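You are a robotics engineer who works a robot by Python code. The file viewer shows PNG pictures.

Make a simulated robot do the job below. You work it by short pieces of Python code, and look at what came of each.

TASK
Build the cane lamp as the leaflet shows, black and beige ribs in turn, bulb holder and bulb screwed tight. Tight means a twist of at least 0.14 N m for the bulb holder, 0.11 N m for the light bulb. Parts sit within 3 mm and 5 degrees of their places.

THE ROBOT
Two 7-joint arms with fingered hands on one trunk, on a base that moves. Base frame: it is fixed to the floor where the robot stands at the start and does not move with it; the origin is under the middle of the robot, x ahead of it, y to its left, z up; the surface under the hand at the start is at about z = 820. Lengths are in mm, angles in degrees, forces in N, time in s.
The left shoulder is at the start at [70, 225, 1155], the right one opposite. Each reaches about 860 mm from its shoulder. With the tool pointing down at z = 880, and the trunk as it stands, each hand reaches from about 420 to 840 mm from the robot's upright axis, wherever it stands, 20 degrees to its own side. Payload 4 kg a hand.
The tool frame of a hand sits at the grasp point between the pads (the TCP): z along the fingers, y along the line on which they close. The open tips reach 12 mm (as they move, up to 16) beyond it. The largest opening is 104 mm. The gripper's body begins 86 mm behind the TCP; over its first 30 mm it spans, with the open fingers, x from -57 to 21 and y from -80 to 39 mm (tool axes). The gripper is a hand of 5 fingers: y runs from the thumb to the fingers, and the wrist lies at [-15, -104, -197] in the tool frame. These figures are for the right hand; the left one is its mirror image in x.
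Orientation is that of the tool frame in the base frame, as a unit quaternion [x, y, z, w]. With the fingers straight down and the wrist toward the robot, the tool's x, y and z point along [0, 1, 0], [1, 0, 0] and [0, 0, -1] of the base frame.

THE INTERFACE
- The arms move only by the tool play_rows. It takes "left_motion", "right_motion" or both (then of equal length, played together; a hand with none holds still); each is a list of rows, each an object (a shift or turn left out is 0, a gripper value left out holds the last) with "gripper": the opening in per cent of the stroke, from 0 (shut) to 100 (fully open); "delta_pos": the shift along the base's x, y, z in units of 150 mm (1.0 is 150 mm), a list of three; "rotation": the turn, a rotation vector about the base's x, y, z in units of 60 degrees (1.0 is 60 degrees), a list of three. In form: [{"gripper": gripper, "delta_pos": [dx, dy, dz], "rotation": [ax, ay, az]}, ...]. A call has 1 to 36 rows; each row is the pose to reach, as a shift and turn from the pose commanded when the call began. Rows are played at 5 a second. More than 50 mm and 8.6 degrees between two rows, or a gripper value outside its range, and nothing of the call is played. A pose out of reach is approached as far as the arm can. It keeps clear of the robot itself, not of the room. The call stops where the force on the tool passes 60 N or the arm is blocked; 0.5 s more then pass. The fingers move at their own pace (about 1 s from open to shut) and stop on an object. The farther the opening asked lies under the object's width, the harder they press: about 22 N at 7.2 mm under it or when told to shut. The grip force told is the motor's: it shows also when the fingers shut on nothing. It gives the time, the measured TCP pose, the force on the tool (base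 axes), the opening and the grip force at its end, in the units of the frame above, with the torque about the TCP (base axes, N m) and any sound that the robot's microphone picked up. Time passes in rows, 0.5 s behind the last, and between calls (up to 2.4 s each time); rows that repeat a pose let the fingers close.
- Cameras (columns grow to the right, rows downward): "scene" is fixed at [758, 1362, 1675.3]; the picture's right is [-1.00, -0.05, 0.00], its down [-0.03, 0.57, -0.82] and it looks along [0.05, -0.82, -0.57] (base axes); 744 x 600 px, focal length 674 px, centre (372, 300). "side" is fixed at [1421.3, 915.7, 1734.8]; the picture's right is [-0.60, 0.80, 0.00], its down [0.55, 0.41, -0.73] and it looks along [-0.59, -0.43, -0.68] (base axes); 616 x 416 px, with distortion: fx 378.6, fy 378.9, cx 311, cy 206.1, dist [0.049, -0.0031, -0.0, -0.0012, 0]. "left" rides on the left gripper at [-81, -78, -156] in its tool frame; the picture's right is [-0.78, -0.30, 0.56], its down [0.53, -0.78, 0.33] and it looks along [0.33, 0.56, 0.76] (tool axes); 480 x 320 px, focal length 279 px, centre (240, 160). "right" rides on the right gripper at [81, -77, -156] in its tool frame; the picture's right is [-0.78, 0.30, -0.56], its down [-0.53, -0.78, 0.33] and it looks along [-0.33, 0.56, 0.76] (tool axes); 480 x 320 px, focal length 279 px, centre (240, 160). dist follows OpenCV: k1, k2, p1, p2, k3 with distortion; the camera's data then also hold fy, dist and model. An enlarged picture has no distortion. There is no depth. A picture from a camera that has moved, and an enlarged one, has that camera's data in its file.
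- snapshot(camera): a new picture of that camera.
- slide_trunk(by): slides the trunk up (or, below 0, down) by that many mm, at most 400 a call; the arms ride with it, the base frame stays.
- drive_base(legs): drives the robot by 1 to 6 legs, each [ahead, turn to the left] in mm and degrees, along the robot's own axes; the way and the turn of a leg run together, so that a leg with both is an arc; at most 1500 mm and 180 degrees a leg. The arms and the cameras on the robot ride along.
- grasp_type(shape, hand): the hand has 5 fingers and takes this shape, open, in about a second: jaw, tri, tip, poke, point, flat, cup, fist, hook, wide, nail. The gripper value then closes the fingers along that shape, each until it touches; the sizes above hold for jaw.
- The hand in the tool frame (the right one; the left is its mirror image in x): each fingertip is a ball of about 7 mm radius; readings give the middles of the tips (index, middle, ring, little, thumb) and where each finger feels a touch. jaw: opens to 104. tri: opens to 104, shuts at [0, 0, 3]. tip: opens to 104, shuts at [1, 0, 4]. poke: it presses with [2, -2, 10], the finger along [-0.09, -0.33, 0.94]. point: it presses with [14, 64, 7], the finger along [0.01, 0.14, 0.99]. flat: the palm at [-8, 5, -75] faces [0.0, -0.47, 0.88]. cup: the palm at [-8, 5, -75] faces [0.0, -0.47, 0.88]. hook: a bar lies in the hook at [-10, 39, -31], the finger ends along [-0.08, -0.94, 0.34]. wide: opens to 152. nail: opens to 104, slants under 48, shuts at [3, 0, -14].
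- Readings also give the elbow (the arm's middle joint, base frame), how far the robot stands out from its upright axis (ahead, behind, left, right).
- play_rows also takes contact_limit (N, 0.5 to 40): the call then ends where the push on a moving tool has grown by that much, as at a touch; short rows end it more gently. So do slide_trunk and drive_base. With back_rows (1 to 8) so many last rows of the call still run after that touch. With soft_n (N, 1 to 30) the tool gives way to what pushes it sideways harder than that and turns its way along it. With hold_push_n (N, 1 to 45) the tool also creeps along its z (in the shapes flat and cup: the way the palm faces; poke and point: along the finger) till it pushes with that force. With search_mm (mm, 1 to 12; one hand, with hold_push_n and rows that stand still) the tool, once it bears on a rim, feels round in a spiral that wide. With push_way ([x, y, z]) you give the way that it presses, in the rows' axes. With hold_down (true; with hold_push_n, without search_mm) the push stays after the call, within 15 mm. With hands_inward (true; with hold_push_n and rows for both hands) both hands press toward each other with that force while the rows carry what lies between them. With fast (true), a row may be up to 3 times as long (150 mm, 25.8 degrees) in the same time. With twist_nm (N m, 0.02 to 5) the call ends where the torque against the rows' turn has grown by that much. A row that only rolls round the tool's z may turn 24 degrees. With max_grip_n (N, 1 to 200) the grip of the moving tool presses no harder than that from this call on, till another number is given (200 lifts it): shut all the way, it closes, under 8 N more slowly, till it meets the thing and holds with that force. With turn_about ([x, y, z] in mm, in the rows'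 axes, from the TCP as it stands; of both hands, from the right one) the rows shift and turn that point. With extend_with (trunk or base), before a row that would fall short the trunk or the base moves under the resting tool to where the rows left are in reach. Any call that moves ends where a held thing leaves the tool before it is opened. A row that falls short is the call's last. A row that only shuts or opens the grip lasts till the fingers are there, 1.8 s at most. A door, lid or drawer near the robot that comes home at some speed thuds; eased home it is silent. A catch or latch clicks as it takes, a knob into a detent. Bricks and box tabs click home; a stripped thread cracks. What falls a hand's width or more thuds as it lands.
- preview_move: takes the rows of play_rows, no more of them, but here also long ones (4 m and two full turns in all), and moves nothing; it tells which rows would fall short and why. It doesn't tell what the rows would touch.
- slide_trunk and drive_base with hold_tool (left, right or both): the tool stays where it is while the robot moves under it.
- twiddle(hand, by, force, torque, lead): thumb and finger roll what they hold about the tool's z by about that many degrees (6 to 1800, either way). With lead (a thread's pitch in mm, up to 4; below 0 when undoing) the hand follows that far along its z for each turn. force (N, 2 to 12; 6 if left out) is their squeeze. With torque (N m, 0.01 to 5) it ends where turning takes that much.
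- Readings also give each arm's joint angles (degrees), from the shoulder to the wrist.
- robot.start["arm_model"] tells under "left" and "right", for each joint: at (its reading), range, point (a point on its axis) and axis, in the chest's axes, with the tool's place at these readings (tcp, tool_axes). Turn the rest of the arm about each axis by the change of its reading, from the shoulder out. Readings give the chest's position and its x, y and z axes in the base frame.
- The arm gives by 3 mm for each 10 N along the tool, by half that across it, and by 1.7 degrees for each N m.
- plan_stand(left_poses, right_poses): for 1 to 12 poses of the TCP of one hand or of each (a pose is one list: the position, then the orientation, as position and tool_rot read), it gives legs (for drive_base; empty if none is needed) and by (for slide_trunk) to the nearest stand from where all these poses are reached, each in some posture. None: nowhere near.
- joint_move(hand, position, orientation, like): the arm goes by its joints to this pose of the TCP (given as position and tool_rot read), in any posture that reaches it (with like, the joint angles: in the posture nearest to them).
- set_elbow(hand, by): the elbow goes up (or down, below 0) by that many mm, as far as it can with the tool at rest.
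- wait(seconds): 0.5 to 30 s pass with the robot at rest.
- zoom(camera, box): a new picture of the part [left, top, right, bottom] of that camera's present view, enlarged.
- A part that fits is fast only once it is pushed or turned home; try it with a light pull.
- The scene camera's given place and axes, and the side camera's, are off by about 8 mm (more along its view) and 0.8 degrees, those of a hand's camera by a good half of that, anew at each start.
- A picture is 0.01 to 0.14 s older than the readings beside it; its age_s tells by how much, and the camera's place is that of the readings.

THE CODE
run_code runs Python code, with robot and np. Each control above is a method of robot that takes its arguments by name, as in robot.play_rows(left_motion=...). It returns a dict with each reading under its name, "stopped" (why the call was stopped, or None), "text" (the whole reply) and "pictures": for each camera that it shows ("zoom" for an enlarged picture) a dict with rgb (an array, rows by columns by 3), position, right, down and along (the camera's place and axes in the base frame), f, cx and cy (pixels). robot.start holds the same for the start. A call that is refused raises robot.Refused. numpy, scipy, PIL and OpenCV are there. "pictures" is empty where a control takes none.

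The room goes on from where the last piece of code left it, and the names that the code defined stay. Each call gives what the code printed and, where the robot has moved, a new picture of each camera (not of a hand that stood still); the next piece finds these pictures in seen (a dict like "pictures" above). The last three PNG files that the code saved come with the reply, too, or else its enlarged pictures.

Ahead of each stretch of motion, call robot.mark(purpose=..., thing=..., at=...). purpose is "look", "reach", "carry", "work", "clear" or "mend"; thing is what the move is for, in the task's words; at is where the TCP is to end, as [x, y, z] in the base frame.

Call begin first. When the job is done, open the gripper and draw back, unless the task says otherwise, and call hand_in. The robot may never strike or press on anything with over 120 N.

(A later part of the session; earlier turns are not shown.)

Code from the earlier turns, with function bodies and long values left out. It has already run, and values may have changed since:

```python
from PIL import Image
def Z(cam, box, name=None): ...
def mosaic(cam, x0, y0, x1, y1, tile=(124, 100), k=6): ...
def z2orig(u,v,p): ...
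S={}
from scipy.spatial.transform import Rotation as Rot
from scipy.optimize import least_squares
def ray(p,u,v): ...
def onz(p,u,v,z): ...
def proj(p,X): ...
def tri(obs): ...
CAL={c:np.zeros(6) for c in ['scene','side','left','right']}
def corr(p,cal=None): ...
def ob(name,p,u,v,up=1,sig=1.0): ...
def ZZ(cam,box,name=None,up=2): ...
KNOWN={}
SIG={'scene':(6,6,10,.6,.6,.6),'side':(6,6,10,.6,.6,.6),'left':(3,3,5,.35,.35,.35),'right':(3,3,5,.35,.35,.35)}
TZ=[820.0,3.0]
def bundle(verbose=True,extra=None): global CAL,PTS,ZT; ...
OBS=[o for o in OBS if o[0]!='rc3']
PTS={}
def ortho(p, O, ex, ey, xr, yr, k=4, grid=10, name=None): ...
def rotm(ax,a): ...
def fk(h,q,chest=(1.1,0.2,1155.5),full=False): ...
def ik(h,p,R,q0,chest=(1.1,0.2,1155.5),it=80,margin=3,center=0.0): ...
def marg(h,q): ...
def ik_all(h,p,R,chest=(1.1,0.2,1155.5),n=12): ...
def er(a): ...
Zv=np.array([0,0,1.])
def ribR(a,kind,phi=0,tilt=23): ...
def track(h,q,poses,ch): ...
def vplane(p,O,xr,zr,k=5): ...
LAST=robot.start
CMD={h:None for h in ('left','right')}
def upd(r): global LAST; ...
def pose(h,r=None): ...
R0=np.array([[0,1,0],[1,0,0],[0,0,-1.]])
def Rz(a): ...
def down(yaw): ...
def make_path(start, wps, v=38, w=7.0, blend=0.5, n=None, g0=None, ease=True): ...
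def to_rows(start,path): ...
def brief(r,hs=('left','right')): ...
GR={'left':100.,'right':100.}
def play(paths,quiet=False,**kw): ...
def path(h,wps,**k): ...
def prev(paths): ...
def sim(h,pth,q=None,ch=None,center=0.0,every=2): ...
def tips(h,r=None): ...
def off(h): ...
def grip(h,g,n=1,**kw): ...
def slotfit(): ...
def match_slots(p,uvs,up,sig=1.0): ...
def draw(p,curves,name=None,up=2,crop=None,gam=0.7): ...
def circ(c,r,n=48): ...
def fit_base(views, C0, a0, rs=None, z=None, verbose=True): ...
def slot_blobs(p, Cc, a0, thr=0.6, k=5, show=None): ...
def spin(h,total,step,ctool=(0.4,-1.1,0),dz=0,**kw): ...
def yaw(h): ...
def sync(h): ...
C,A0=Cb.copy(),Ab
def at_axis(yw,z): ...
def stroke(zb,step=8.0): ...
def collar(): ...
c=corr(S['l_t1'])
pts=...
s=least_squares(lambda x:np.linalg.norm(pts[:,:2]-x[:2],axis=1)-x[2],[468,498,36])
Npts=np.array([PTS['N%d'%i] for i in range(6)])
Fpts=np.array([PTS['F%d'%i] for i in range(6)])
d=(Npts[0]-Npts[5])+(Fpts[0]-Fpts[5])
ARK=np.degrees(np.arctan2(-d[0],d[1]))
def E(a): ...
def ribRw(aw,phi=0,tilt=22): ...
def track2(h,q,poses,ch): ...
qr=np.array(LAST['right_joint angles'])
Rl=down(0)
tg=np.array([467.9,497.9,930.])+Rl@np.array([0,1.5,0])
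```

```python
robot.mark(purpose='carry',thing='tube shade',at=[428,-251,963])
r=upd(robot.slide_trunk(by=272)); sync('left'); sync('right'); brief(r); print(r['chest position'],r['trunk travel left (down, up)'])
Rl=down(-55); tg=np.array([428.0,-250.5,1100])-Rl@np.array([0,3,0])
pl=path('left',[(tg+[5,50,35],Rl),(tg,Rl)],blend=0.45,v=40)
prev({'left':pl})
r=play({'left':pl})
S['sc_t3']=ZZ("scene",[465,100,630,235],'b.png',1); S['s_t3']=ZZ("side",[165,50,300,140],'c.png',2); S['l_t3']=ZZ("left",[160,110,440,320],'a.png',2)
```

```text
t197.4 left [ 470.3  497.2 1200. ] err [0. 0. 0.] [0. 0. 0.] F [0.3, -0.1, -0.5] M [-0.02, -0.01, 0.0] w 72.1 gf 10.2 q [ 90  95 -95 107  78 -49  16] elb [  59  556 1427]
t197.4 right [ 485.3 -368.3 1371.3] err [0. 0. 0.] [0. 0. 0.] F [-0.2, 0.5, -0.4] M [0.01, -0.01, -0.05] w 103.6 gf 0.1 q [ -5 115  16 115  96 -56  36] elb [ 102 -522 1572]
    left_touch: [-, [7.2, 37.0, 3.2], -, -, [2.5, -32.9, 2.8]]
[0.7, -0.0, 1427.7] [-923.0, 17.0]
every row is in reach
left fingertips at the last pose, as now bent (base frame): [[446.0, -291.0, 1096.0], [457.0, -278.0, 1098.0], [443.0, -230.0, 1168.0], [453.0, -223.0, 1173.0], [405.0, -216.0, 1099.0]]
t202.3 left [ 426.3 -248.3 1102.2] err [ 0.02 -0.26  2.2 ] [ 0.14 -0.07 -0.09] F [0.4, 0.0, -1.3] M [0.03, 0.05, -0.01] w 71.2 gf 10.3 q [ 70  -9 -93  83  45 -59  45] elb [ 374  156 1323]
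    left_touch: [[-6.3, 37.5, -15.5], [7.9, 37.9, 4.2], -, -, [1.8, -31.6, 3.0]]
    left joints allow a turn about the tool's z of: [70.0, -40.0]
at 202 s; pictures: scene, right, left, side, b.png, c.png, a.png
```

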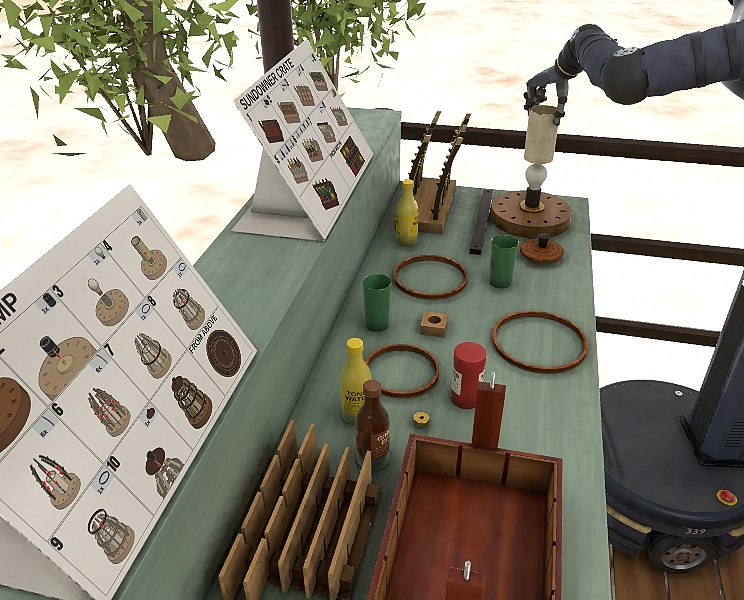

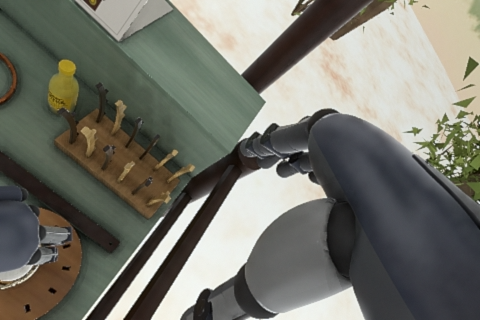

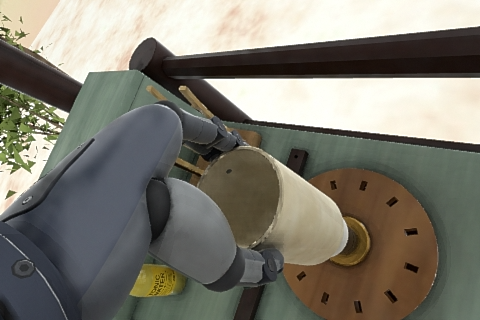

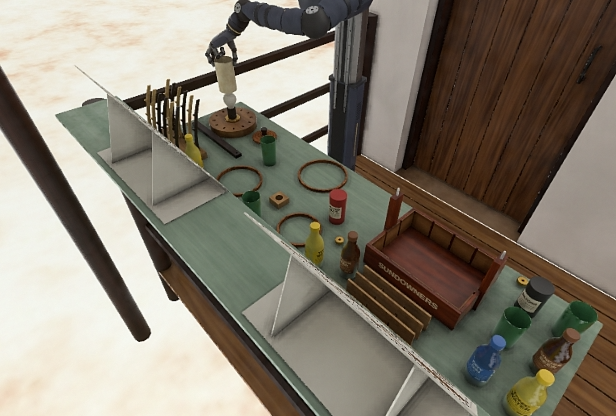

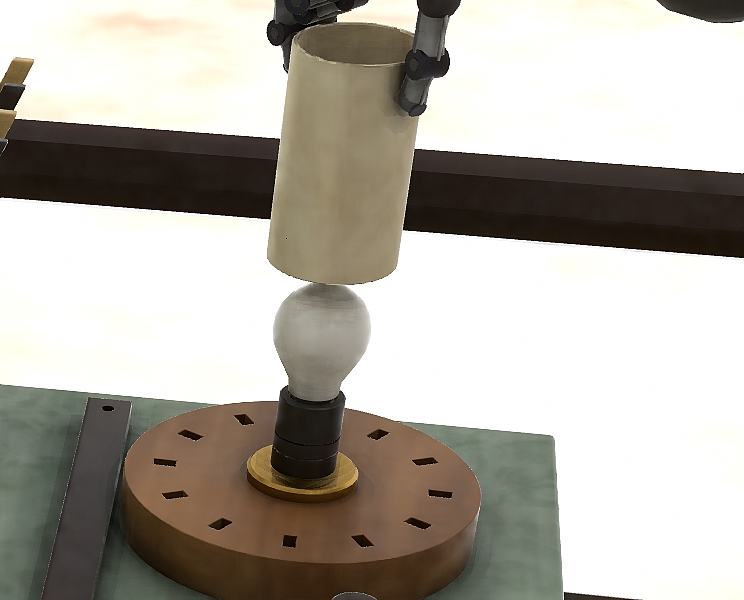

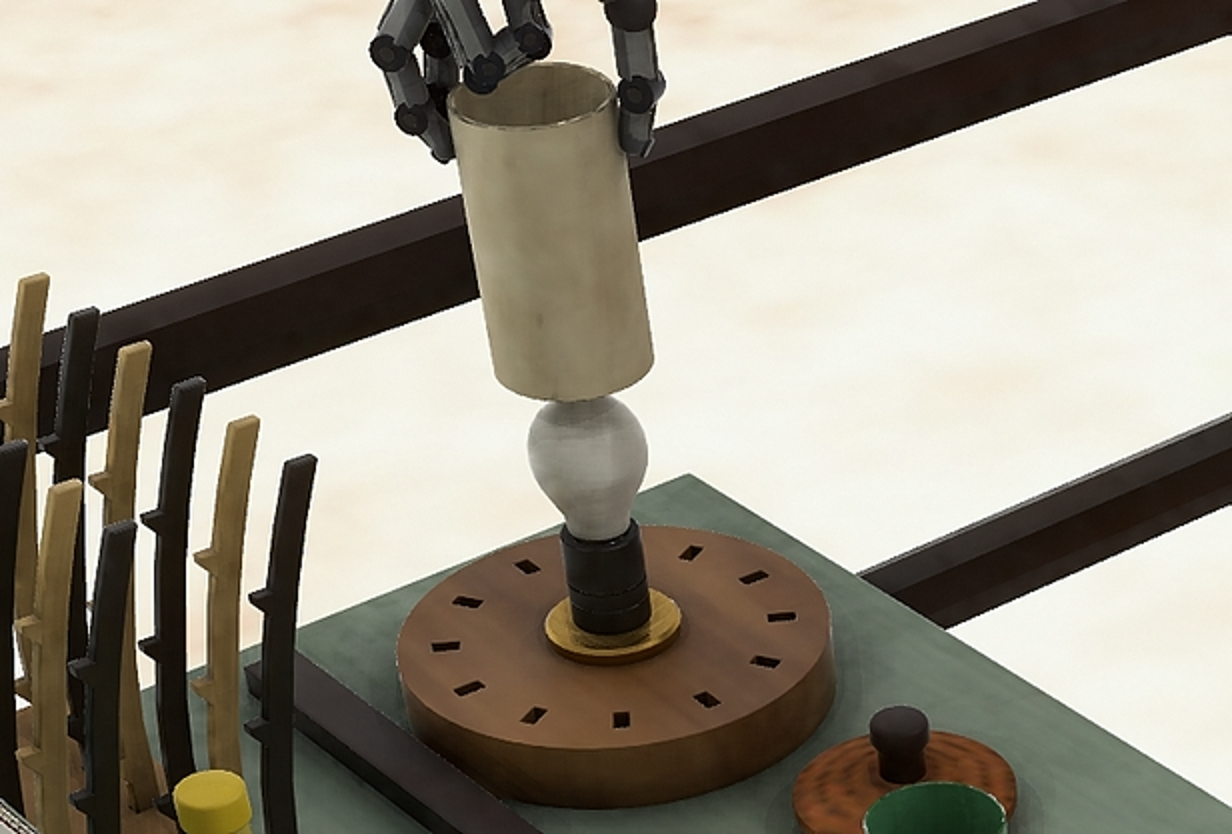

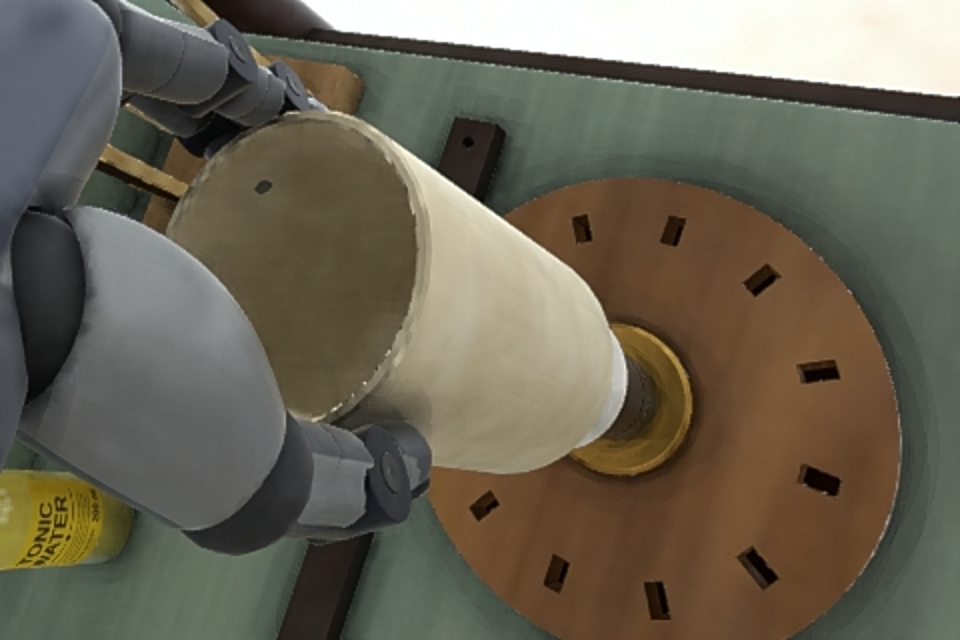

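```python
C,A0=fit_base([(S['sc_t3'],[(164,461),(175,495),(220,524),(290,541),(362,540),(417,523),(440,494),(425,461),(190,434),(243,419),(378,434)],1,1),(S['s_t3'],[(526,566),(467,602),(445,647),(469,689),(534,715),(621,720),(706,699),(765,662),(781,616),(753,578),(690,552)],2,1)],C,A0)
fit_base([(S['l_t3'],[(582,229),(673,231),(761,280),(818,371),(819,480),(757,567),(657,599),(556,572),(484,505)],2,1)],C,A0)
a=[vplane(S[k],C,(-50,50),(920,1130),5) for k in ('sc_t3','s_t3','l_t3')]
Image.fromarray(np.hstack(a)).save('a.png')
for k in ('sc_t3','s_t3','l_t3'):
    d=C-corr(S[k])['position']; d[2]=0; d/=np.linalg.norm(d); print(k,[d[1],-d[0]])
# rack as seen by the right camera from its raised place
S['r_rack4']=ZZ("right",[50,70,210,230],'b.png',3)
```

```text
base [ 428.25 -251.71  -12.59] rms 0.47254609258553054 22
base [ 428.3  -250.92  -12.86] rms 0.15280334515683963 9
sc_t3 [np.float64(-0.9803541212569995), np.float64(0.19724552449781044)]
s_t3 [np.float64(-0.7618544590268103), np.float64(0.6477482406467547)]
l_t3 [np.float64(-0.21679446748405418), np.float64(-0.9762172703186035)]
at 202 s; pictures: a.png, b.png
```

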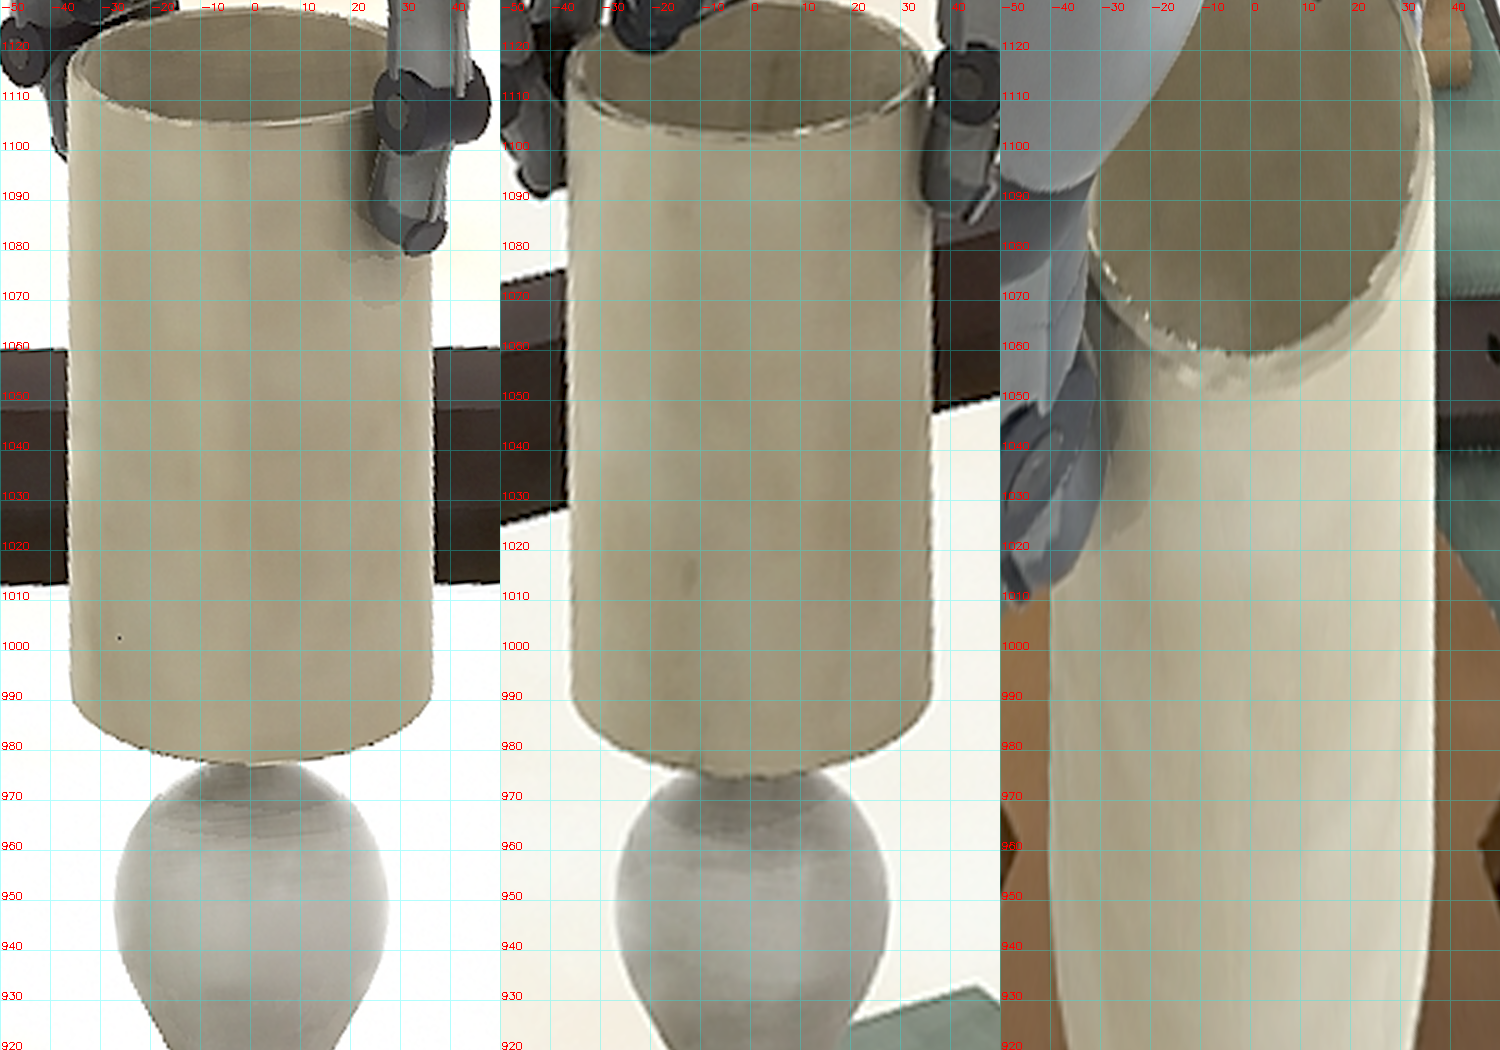

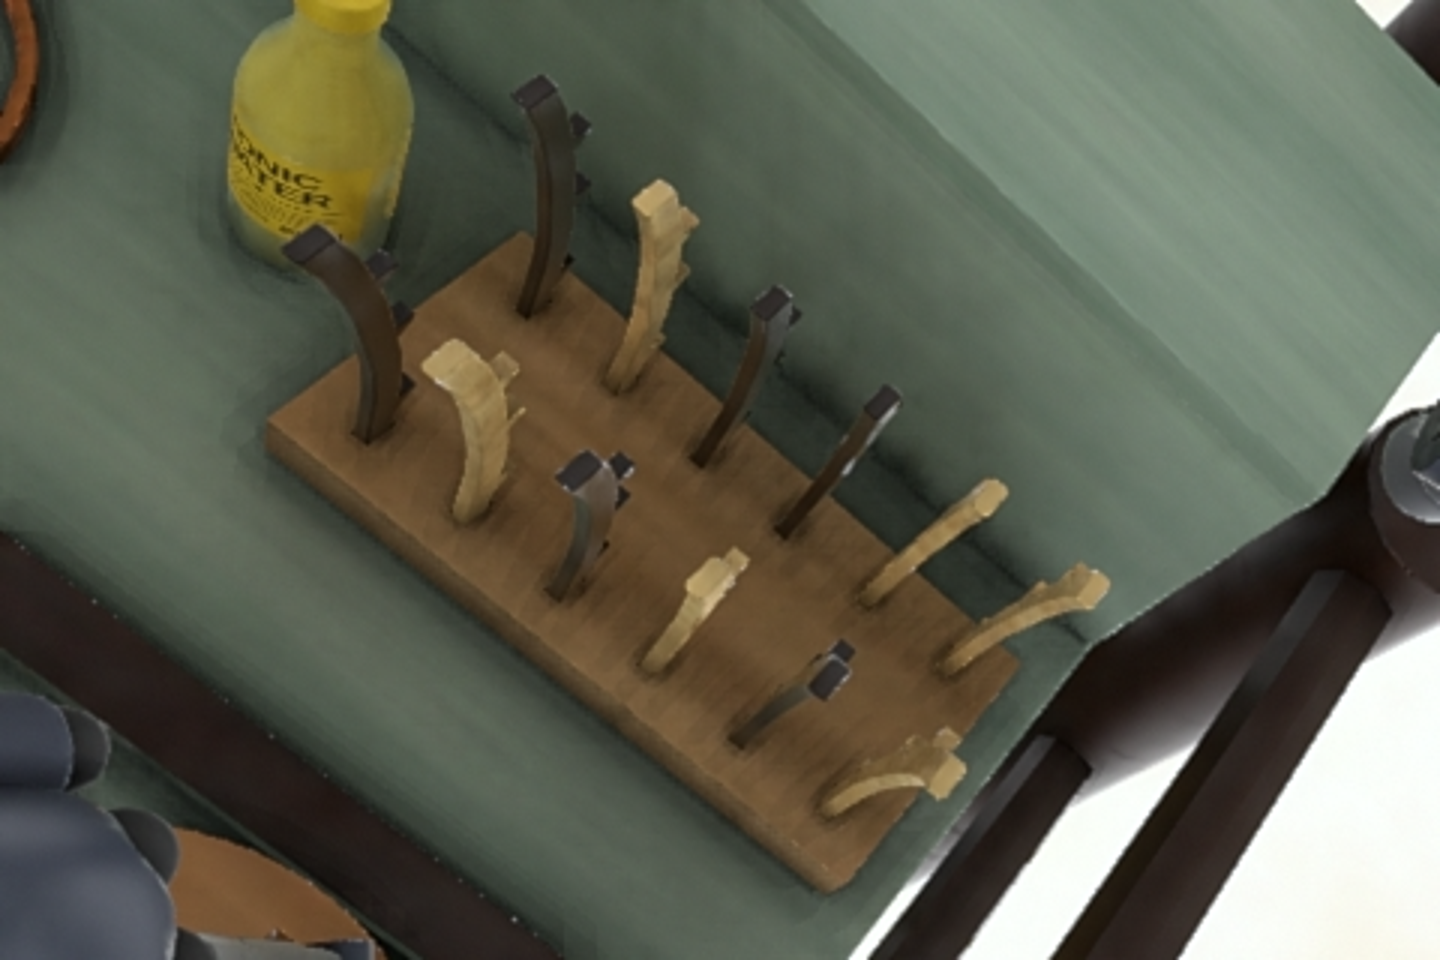

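```python
p0,Rl=CMD['left']; p0=p0+np.array([0.1,-0.6,0])
r=play({'left':path('left',[(p0-Zv*120,Rl)],v=20)})
pl=[(p0-Zv*z,Rl,None) for z in np.arange(123,142.1,1.9)]
r=play({'left':pl},contact_limit=3)
S['sc_t4']=ZZ("scene",[470,130,594,230],'b.png',1); S['s_t4']=ZZ("side",[190,70,294,140]); S['l_t4']=ZZ("left",[240,140,400,280])
a=[vplane(S[k],C,(-50,50),(820,1000),5) for k in ('sc_t4','s_t4','l_t4')]
Image.fromarray(np.hstack(a)).save('a.png')
```

```text
t204.5 left [ 424.7 -248.5  981.4] err [-1.68  0.14  1.4 ] [ 0.03 -0.11 -0.09] F [0.9, 0.4, -1.3] M [0.01, -0.01, 0.01] w 71.2 gf 9.8 q [ 54 -10 -94  70  33 -50  39] elb [ 328  143 1237]
    left_touch: [[-7.7, 37.7, -14.3], [8.6, 38.6, 3.6], -, -, [1.4, -31.7, 2.4]]
    left joints allow a turn about the tool's z of: [50.0, -20.0]
STOPPED: stopped in row 11 (left hand): the force on the tool changed by as much as was asked; the commanded pose now lies on the row's line, as far along as the tool got
t207.2 left [ 426.6 -249.8  963.5] err [0. 0. 0.] [0. 0. 0.] F [0.1, -0.1, -0.5] M [0.01, 0.01, -0.02] w 72.2 gf 10.5 q [ 51 -11 -92  67  31 -48  36] elb [ 318  144 1228]
    left_touch: [-, [8.4, 38.0, 4.8], -, -, [1.3, -32.3, 3.0]]
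    left joints allow a turn about the tool's z of: [50.0, -20.0]
    stopped in row 11 (left hand): the force on the tool changed by as much as was asked; the commanded pose now lies on the row's line, as far along as the tool got
at 207 s; pictures: scene, left, side, b.png, a.png
```

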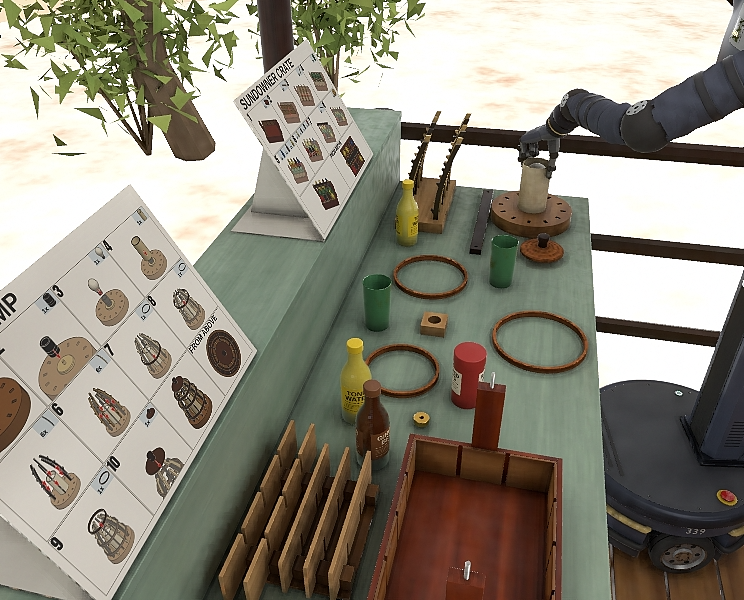

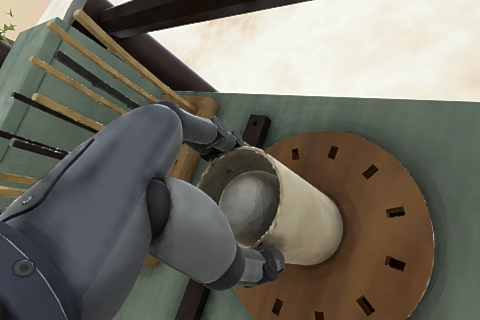

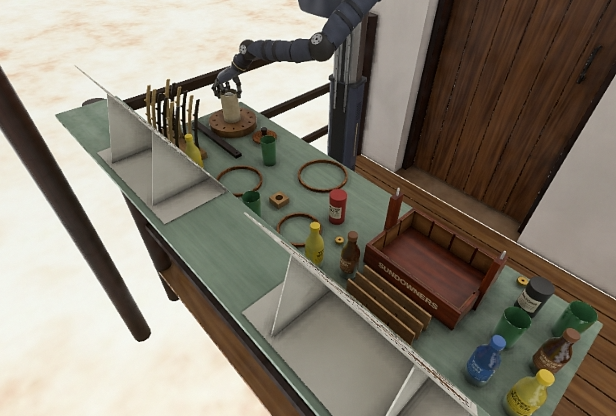

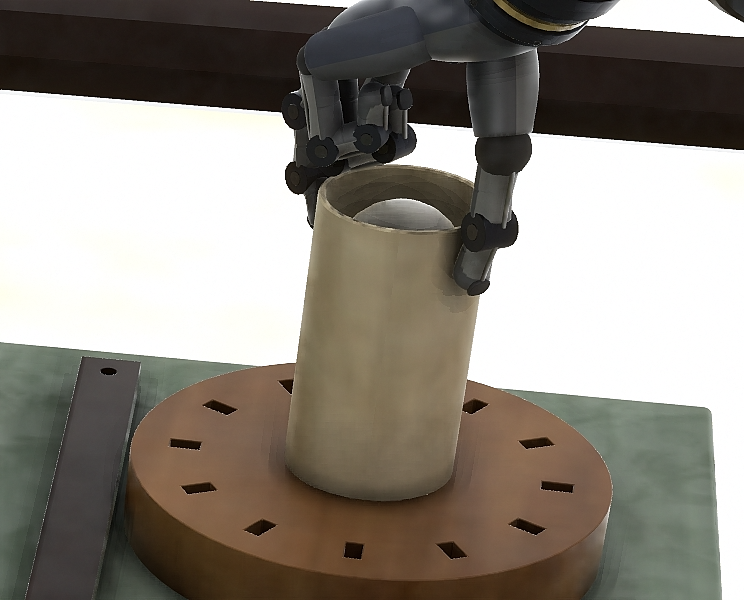

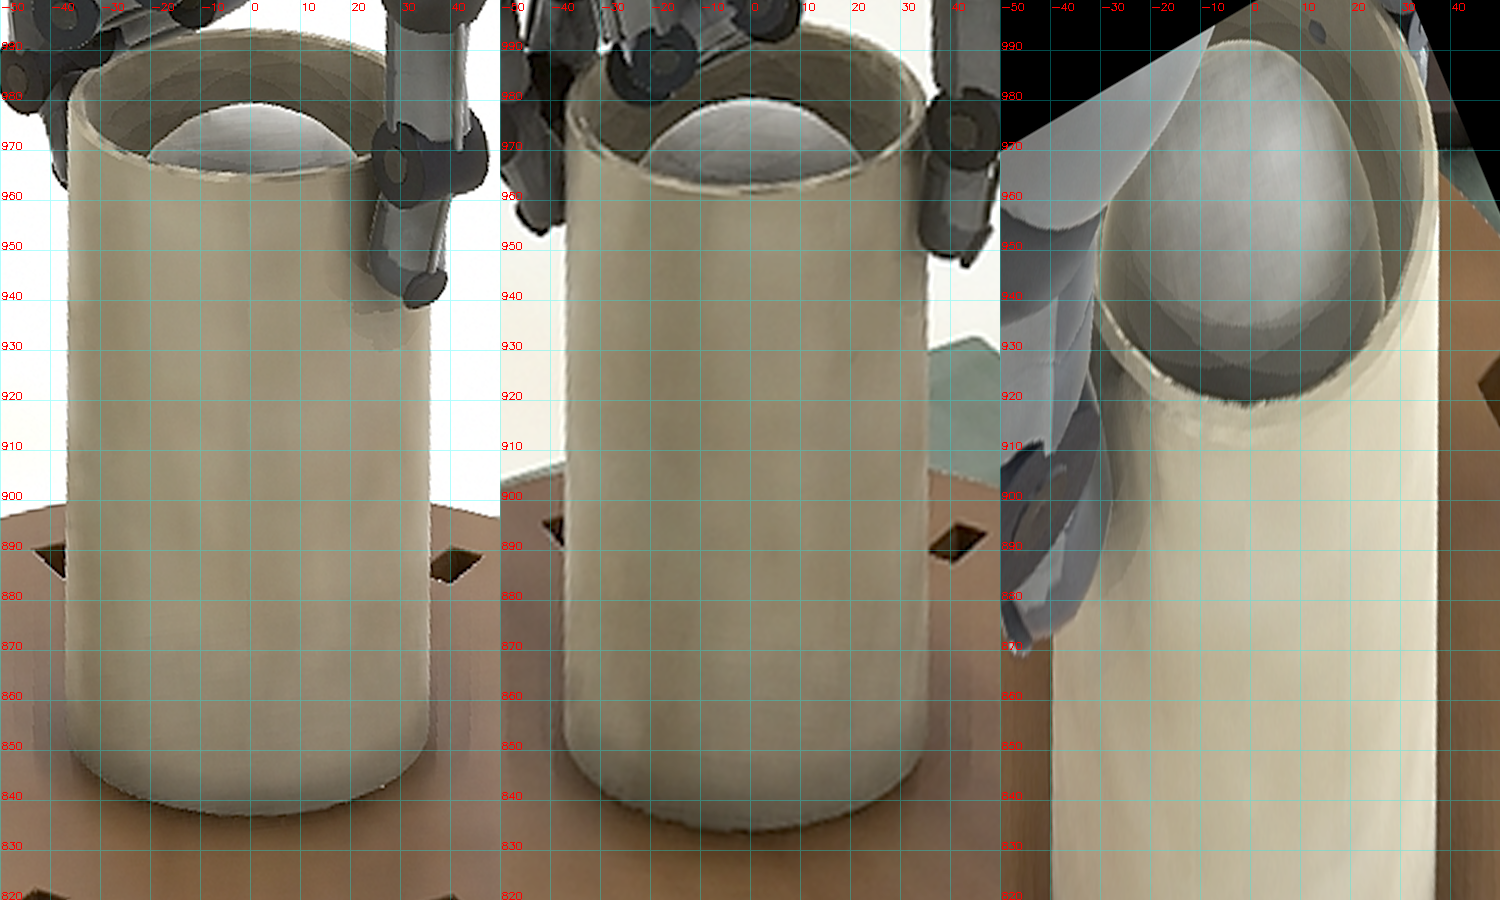

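```python
robot.mark(purpose='clear',thing='tube shade',at=[350,370,1060])
sync('left'); GR['left']=70.
p0,Rl=CMD['left']
r=play({'left':[(p0,Rl,92.)]},quiet=True)
pl=path('left',[(p0+Zv*95,None,92),([350,370,1070],down(-10),92)],blend=0.45,v=42)
r=play({'left':pl})
robot.mark(purpose='reach',thing='black rib',at=[641,-180,1047])
r=upd(robot.grasp_type(shape='tip',hand='right')); brief(r,['right']); print(r['right_fingertips'])
S['sc_t5']=ZZ("scene",[470,130,594,230],'b.png',1); S['s_t5']=ZZ("side",[190,70,294,140])
a=[vplane(S[k],C,(-50,50),(820,1000),5) for k in ('sc_t5','s_t5')]
Image.fromarray(np.hstack(a)).save('a.png')
```

```text
t213.1 left [ 347.8  371.6 1069.8] err [-2.2  1.6 -0.2] [-0.42 -0.21 -0.14] F [-0.5, 0.1, -0.7] M [-0.01, -0.02, -0.01] w 96.2 gf 0.0 q [ 42  99 -85 131  22 -27  64] elb [  53  553 1455]
    left joints allow a turn about the tool's z of: [10.0, -120.0]
t214.0 right [ 486.  -369.1 1372.4] err [ 0.7 -0.8  1.1] [0. 0. 0.] F [-0.5, -0.3, 0.1] M [0.0, -0.05, -0.01] w 103.5 gf 0.1 q [ -5 115  16 115  96 -56  36] elb [ 103 -519 1574]
[[-0.5, 58.2, 2.9], [-8.8, -4.5, -42.8], [-25.3, -7.7, -49.7], [-37.1, -9.2, -57.4], [0.6, -59.2, 2.0]]
at 214 s; pictures: scene, left, side, b.png, a.png
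```

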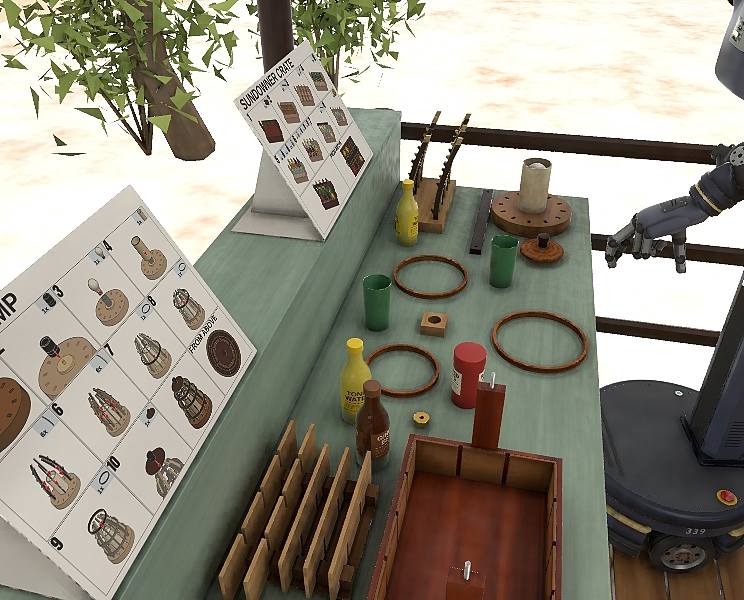

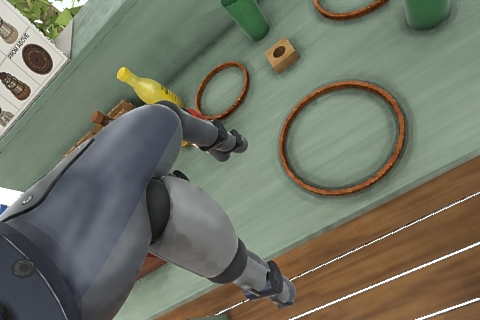

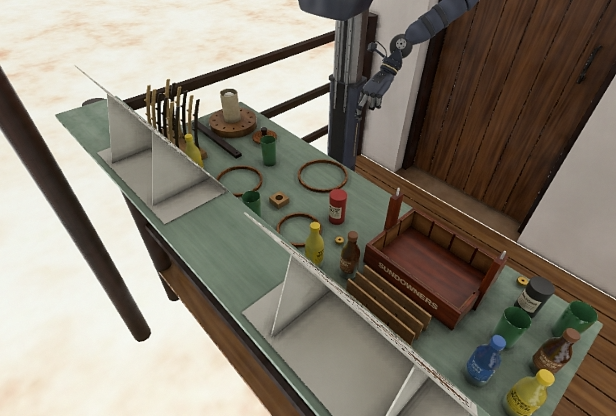

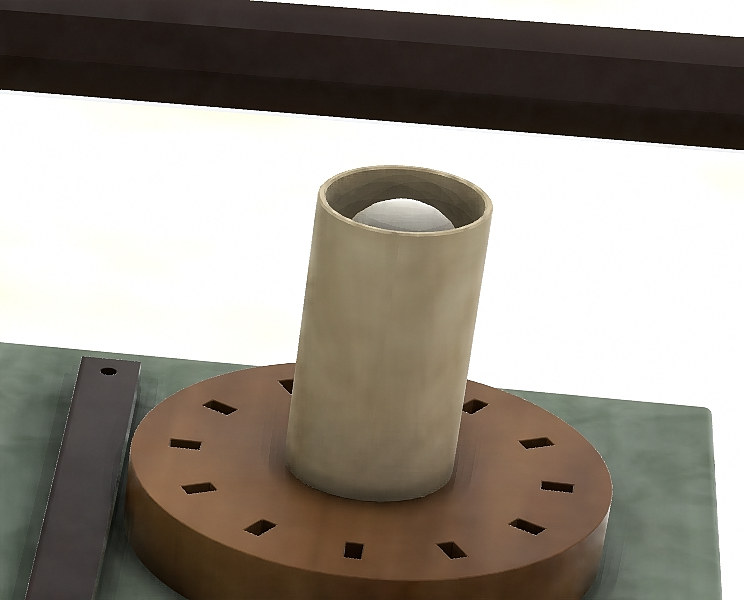

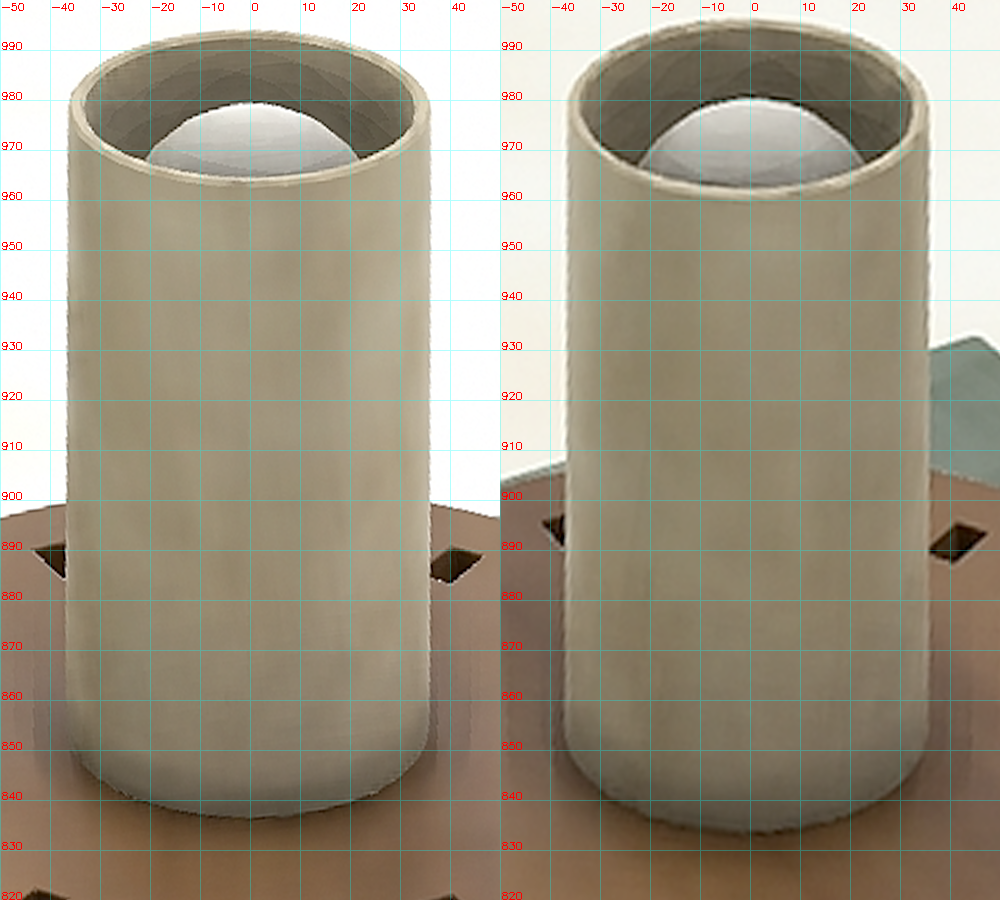

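```python
for n,uv in dict(N0=(311,245),N1=(447,362),N2=(582,472),N4=(829,678),F0=(535,92),F1=(655,199),F2=(772,303),F3=(883,404),F4=(989,497),F5=(1093,590)).items(): ob(n,S['r_rack4'],*uv,up=3,sig=0.8)
ob('rc1',S['r_rack4'],268,418,3); ob('rc2',S['r_rack4'],525,229,3); ob('T_rc1',S['r_rack4'],266,451,3,1.5)
def pkey(p): return (p['cam'],)+tuple(np.round(p['position'],1))
NUI={}
def corr(p,cal=None,nui=None):
    cal=CAL if cal is None else cal; nui=NUI if nui is None else nui
    c=cal[p['cam']]+nui.get(pkey(p),0)
    if 'R' not in p:
        R=np.stack([p['right'],p['down'],p['along']],1).astype(float); U,_,Vt=np.linalg.svd(R); p['R']=U@Vt
    R=p['R']; R2=R@Rot.from_rotvec(np.radians(c[3:])).as_matrix()
    return dict(position=np.array(p['position'],float)+R@c[:3],right=R2[:,0],down=R2[:,1],along=R2[:,2],f=p['f'],cx=p['cx'],cy=p['cy'],rgb=p.get('rgb'),cam=p['cam'])
def bundle(verbose=True):
    global PTS,CAL,ZT,NUI
    names=[n for n in sorted(set(o[0] for o in OBS)) if n in KNOWN or len(set(pkey(o[1]) for o in OBS if o[0]==n))>1]
    obs=[o for o in OBS if o[0] in names]
    X0=[KNOWN[n][0] if n in KNOWN else PTS[n] if n in PTS else tri([(corr(o[1]),o[2],o[3]) for o in obs if o[0]==n])[0] for n in names]
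    cams=list(CAL); keys=sorted(set(pkey(o[1]) for o in obs if o[1]['cam'] in ('left','right'))); nk=len(keys)
    x0=np.concatenate([np.concatenate([CAL[c] for c in cams]),[820.],np.concatenate([NUI.get(k,np.zeros(6)) for k in keys]),np.ravel(X0)])
    idx={n:i for i,n in enumerate(names)}; b=25+6*nk
    groups={}
    for o in obs: groups.setdefault(id(o[1]),[]).append(o)
    G=[(g[0][1],np.array([idx[o[0]] for o in g]),np.array([[o[2],o[3]] for o in g]),np.array([o[4] for o in g])[:,None],g) for g in groups.values()]
    Ti=[idx[n] for n in names if n.startswith('T_')]; Si=[idx[n] for n in names if n[0]=='s' and n[1:].isdigit()]; Ri=[idx[n] for n in names if n[0] in 'NF' and n[1:].isdigit()]
    Kn=[n for n in names if n in KNOWN]
    def res(x,detail=False):
        cal={c:x[6*i:6*i+6] for i,c in enumerate(cams)}; nui={k:x[25+6*i:31+6*i] for i,k in enumerate(keys)}
        X=x[b:].reshape(-1,3); r=[]; det=[]
        for p,ii,uv,sg,g in G:
            e=proj(corr(p,cal,nui),X[ii])-uv; r.append((e/sg).ravel())
            if detail: det+=[(o[0],p['cam'],ee) for o,ee in zip(g,e)]
        if detail: return det
        r+=[cal[c]/SIG[c] for c in cams]+[nui[k]/np.array([.7,.7,.7,.13,.13,.13]) for k in keys]
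        r+=[[(x[24]-TZ[0])/TZ[1]],(X[Ti,2]-x[24])/0.4,(X[Si,2]-X[Si,2].mean())/0.15,(X[Ri,2]-X[Ri,2].mean())/0.3]
        r+=[(X[idx[n]]-KNOWN[n][0])/KNOWN[n][1] for n in Kn]
        return np.concatenate(r)
    sol=least_squares(res,x0,loss='soft_l1',f_scale=2.0,max_nfev=30); x=sol.x
    CAL={c:x[6*i:6*i+6] for i,c in enumerate(cams)}; NUI={k:x[25+6*i:31+6*i] for i,k in enumerate(keys)}
    PTS={n:x[b:].reshape(-1,3)[idx[n]] for n in names}; ZT=x[24]
    sd=np.sqrt(np.diag(np.linalg.inv(sol.jac.T@sol.jac)))
    if verbose:
        print('cost',sol.cost,'n',len(sol.fun),'zt',ZT)
        for i,c in enumerate(cams): print(c,CAL[c],sd[6*i:6*i+6])
        for k in keys: print('  ',k[0],np.array(k[1:]),NUI[k])
        for n,c,e in res(x,True):
            if np.abs(e).max()>2.5: print('  res',n,c,e)
    return {n:sd[b:].reshape(-1,3)[idx[n]] for n in names}
# holder top at the grasp, known from the touch readings
KNOWN['hold2']=(np.array([449.5,258.9,865.3]),np.array([0.8,0.8,1.5]))
sd=bundle(); _,RS,_=slotfit(); ZB=np.mean([PTS['s%d'%a][2] for a in range(0,360,30)])
for n in ['N%d'%i for i in range(6)]+['F%d'%i for i in range(6)]: print(n,PTS[n],sd[n])
PINCH=np.array([0.7,-0.5,3.8]); PHI=-20
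def grasp_pose(top,aw,phi=None):
    R=ribRw(aw,PHI if phi is None else phi); c=top+E(aw)*4.4-Zv*11
    return c-R@PINCH,R
pg,Rg=grasp_pose(PTS['N4'],ARK)
sync('right'); pre=pg+Zv*75-E(ARK)*22
print(pg,pre,Rot.from_matrix(Rg).as_quat())
print(ik('right',pre,Rg,[37,40,-55,100,-5,-70,65],LAST['chest position'],center=0.3))
```

```text
cost 32.79550567527628 n 392 zt 819.9999359633006
scene [ 2.65 -1.06 -4.9  -0.21 -0.26  0.64] [2.51 2.07 3.54 0.08 0.09 0.11]
side [-0.98  0.55 -2.19 -0.25  0.22 -0.37] [2.95 2.54 3.49 0.1  0.11 0.09]
left [-5.69  2.52 -2.5  -0.31  0.08  0.27] [1.08 1.06 1.06 0.19 0.2  0.17]
right [ 3.65 -0.7   9.67  0.07 -0.17 -0.48] [1.56 1.69 1.39 0.19 0.18 0.17]
   left [ 301.  -233.6 1080.1] [ 0.37  0.2  -0.05 -0.08  0.1   0.05]
   left [ 319.5  251.9 1080.7] [-0.32  0.12 -0.15  0.    0.    0.02]
   left [ 526.7    4.9 1238.2] [-0.27 -0.19  0.16  0.03 -0.08 -0.03]
   right [ 409.3 -288.6 1256.3] [ 0.4   0.34  0.44 -0.03  0.06 -0.06]
   right [ 409.4 -291.2 1527.7] [-0.21 -0.38 -0.29  0.04 -0.08  0.01]
  res bs_c left [-0.99 -4.32]
  res lt1 left [-1.13  4.69]
slot circle [ 412.55 -252.8    80.54  -10.4 ] z 853.7447739562618 rms 0.1354668680368429
N0 [ 636.29 -181.17 1054.35] [0.98 1.18 0.91]
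N1 [ 628.09 -224.36 1054.46] [0.98 1.12 0.91]
N2 [ 620.24 -267.6  1054.49] [1.   1.14 0.91]
N3 [ 612.68 -311.1  1054.49] [1.07 1.22 0.92]
N4 [ 604.98 -353.91 1054.46] [1.06 1.21 0.93]
N5 [ 596.79 -397.26 1054.5 ] [1.24 1.68 0.94]
F0 [ 714.89 -195.45 1054.54] [1.06 1.28 0.93]
F1 [ 707.16 -238.49 1054.54] [1.08 1.3  0.93]
F2 [ 699.12 -281.83 1054.49] [1.09 1.26 0.93]
F3 [ 691.09 -325.24 1054.45] [1.11 1.28 0.94]
F4 [ 683.6  -368.06 1054.55] [1.13 1.32 0.94]
F5 [ 675.59 -411.33 1054.53] [1.16 1.36 0.95]
[ 608.48 -353.89 1047.18] [ 586.83 -349.95 1122.18] [ 0.76  0.59 -0.01  0.25]
(array([ 32.96,  51.7 , -48.64, 109.85,  -2.63, -76.62,  58.28]), np.float64(6.262035888951367e-05))
at 214 s; pictures: none, as the robot has not moved
```

```python
C,A0=fit_base([(S['sc_t5'],[(185,444),(199,488),(260,528),(354,551),(453,550),(526,526),(557,486),(536,443),(219,407)],1,1)],C*[1,1,0]+Zv*ZB,A0)
RTOP=RS-46.5
def slot_pose(a,phi=None,dz=0,dr=0):
    aw=A0+a; top=C*[1,1,0]+E(aw)*(RTOP+dr)+Zv*(1054.5+ZB-848+dz)
    return grasp_pose(top,aw,phi)
for a in (-90,-60,-30,30,90,150,180,210,240,270):
    pg,Rg=grasp_pose(PTS['N2'],ARK)
    w=[(pg+Zv*75-E(ARK)*22,Rg,None),(pg,Rg,None),(pg+Zv*50,Rg,None)]
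    for b in np.linspace(0,a,max(2,int(abs(a)/30)+1)): w.append(slot_pose(b,dz=50,dr=50)+(None,))
    w.append(slot_pose(a,dz=30)+(None,)); w.append(slot_pose(a)+(None,))
    r=robot.preview_move(right_motion=to_rows(CMD['right'],w)); print(a,len(w),r['text'].split('\nright fingertips')[0])
```

```text
base [ 427.73 -250.62  -12.53] rms 0.5368688151309146 9
-90 9 right hand would fall short: row 1, 2, 3, 4, 5, 6, 7, 8, 9 (row 1: joint 1, 2 at its end (1 is at the shoulder); short by 38.0 mm and 4.0 degrees; another posture of the arm reaches the last pose; with extend_with the robot looks for a place from which the rows are in reach)
-60 8 right hand would fall short: row 1, 2, 3, 4, 5, 6, 7, 8 (row 1: joint 1, 2 at its end (1 is at the shoulder); short by 38.0 mm and 4.0 degrees; another posture of the arm reaches the last pose; with extend_with the robot looks for a place from which the rows are in reach)
-30 7 right hand would fall short: row 1, 2, 3, 4, 5, 6, 7 (row 1: joint 1, 2 at its end (1 is at the shoulder); short by 38.0 mm and 4.0 degrees; another posture of the arm reaches the last pose; with extend_with the robot looks for a place from which the rows are in reach)
30 7 right hand would fall short: row 1, 2, 3, 4, 5, 6, 7 (row 1: joint 1, 2 at its end (1 is at the shoulder); short by 38.0 mm and 4.0 degrees; another posture of the arm reaches the last pose; with extend_with the robot looks for a place from which the rows are in reach)
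90 9 right hand would fall short: row 1, 2, 3, 4, 5, 6, 9 (row 1: joint 1, 2 at its end (1 is at the shoulder); short by 38.0 mm and 4.0 degrees; another posture of the arm reaches the last pose; with extend_with the robot looks for a place from which the rows are in reach)
150 11 right hand would fall short: row 1, 2, 3, 4, 5, 6, 9, 10, 11 (row 1: joint 1, 2 at its end (1 is at the shoulder); short by 38.0 mm and 4.0 degrees; another posture of the arm reaches the last pose; with extend_with the robot looks for a place from which the rows are in reach)
180 12 right hand would fall short: row 1, 2, 3, 4, 5, 6, 9, 10, 11, 12 (row 1: joint 1, 2 at its end (1 is at the shoulder); short by 38.0 mm and 4.0 degrees; another posture of the arm reaches the last pose; with extend_with the robot looks for a place from which the rows are in reach)
210 13 right hand would fall short: row 1, 2, 3, 4, 5, 6, 9, 10, 11, 12, 13 (row 1: joint 1, 2 at its end (1 is at the shoulder); short by 38.0 mm and 4.0 degrees; another posture of the arm reaches the last pose; with extend_with the robot looks for a place from which the rows are in reach)
240 14 right hand would fall short: row 1, 2, 3, 4, 5, 6, 9, 10, 11, 12, 13, 14 (row 1: joint 1, 2 at its end (1 is at the shoulder); short by 38.0 mm and 4.0 degrees; another posture of the arm reaches the last pose; with extend_with the robot looks for a place from which the rows are in reach)
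270 15 right hand would fall short: row 1, 2, 3, 4, 5, 6, 9, 10, 11, 12, 13, 14, 15 (row 1: joint 1, 2 at its end (1 is at the shoulder); short by 38.0 mm and 4.0 degrees; another posture of the arm reaches the last pose; with extend_with the robot looks for a place from which the rows are in reach)
at 214 s; pictures: scene, side
```

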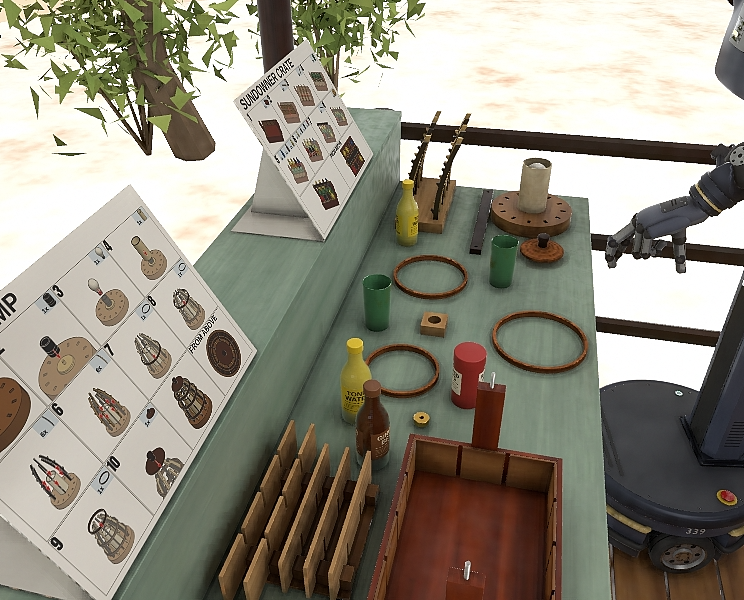

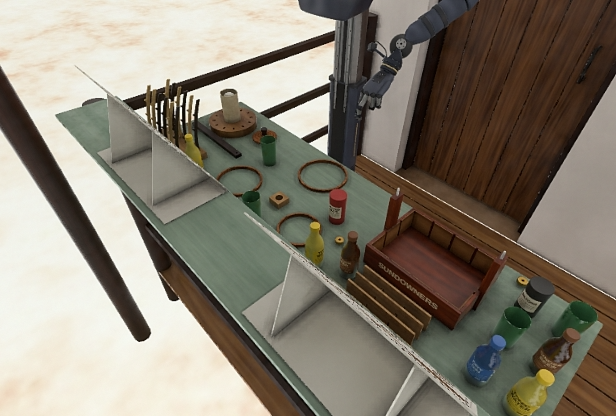

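```python
pg,Rg=grasp_pose(PTS['N4'],ARK); pre=pg+Zv*75-E(ARK)*22
qa=np.array(LAST['right_joint angles']); qb=np.array([33,52,-49,110,-3,-77,58.])
for u in np.linspace(0,1,11):
    p,R,P,_=fk('right',qa+(qb-qa)*u,LAST['chest position'],True); print(np.round(p),'idx',np.round(p+R@[0,58,3]),'thumb',np.round(p+R@[0,-59,2]),'elb',np.round(P[3]))
```

```text
[ 486. -369. 1373.] idx [ 544. -370. 1370.] thumb [ 427. -369. 1371.] elb [ 102. -520. 1573.]
[ 487. -418. 1345.] idx [ 545. -423. 1343.] thumb [ 429. -412. 1342.] elb [  92. -535. 1539.]
[ 487. -455. 1312.] idx [ 544. -466. 1311.] thumb [ 429. -445. 1308.] elb [  87. -546. 1503.]
[ 488. -482. 1275.] idx [ 544. -496. 1275.] thumb [ 431. -468. 1271.] elb [  86. -552. 1466.]
[ 491. -496. 1238.] idx [ 547. -513. 1239.] thumb [ 434. -479. 1233.] elb [  90. -554. 1429.]
[ 498. -498. 1202.] idx [ 553. -516. 1204.] thumb [ 442. -480. 1196.] elb [  99. -552. 1393.]
[ 508. -489. 1171.] idx [ 563. -508. 1174.] thumb [ 453. -471. 1162.] elb [ 112. -545. 1359.]
[ 524. -469. 1145.] idx [ 578. -487. 1151.] thumb [ 468. -452. 1135.] elb [ 129. -533. 1327.]
[ 542. -439. 1128.] idx [ 597. -456. 1137.] thumb [ 487. -424. 1114.] elb [ 150. -518. 1299.]
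[ 564. -400. 1120.] idx [ 618. -414. 1133.] thumb [ 509. -388. 1101.] elb [ 173. -498. 1275.]
[ 585. -353. 1122.] idx [ 639. -363. 1141.] thumb [ 532. -344. 1098.] elb [ 198. -475. 1256.]
at 214 s; pictures: none, as the robot has not moved
```

```python
robot.mark(purpose='reach',thing='black rib',at=[float(x) for x in pg])
r=upd(robot.joint_move(hand='right',position=[float(x) for x in pre],orientation=[float(x) for x in Rot.from_matrix(Rg).as_quat()],like=[float(x) for x in qb]))
CMD['right']=(pre.copy(),Rg.copy()); GR['right']=100.
brief(r,['right']); print(r['chest position'])
for a in (-90,-60,-30,30,90,150,180,210,240,270):
    pg2,Rg2=grasp_pose(PTS['N2'],ARK)
    w=[(pg2+Zv*75-E(ARK)*22,Rg2,None),(pg2,Rg2,None),(pg2+Zv*50,Rg2,None)]
    for b in np.linspace(0,a,max(2,int(abs(a)/30)+1)): w.append(slot_pose(b,dz=50,dr=50)+(None,))
    w.append(slot_pose(a,dz=30)+(None,)); w.append(slot_pose(a)+(None,))
    rr=robot.preview_move(right_motion=to_rows(CMD['right'],w)); print(a,len(w),rr['text'].split('\nright fingertips')[0])
S['r_p1']=ZZ("right",[0,0,480,320],'a.png',3)
S['sc_p1']=ZZ("scene",[400,50,524,150],'b.png',1); S['s_p1']=ZZ("side",[130,40,234,110],'c.png',2)
```

```text
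t216.9 right [ 587.3 -349.6 1121.7] err [ 0.47  0.35 -0.48] [ 0.   -0.1  -0.09] F [0.2, -0.3, 0.7] M [0.0, -0.01, 0.05] w 103.8 gf 0.1 q [ 31  50 -46 110  -4 -77  57] elb [ 197 -472 1246]
[-0.8, -0.0, 1430.1]
-90 9 every row is in reach
-60 8 every row is in reach
-30 7 every row is in reach
30 7 every row is in reach
90 9 every row is in reach
150 11 every row is in reach
180 12 every row is in reach
210 13 right hand would fall short: row 11, 12, 13 (row 11: joint 3 at its end (1 is at the shoulder); short by 31.0 mm and 227.0 degrees; another posture of the arm reaches the last pose; with extend_with the robot looks for a place from which the rows are in reach)
240 14 right hand would fall short: row 11, 12, 13, 14 (row 11: joint 3 at its end (1 is at the shoulder); short by 31.0 mm and 227.0 degrees; another posture of the arm reaches the last pose; with extend_with the robot looks for a place from which the rows are in reach)
270 15 right hand would fall short: row 11, 12, 13, 14, 15 (row 11: joint 3 at its end (1 is at the shoulder); short by 31.0 mm and 227.0 degrees; another posture of the arm reaches the last pose; with extend_with the robot looks for a place from which the rows are in reach)
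at 217 s; pictures: scene, right, side, a.png, b.png, c.png
```

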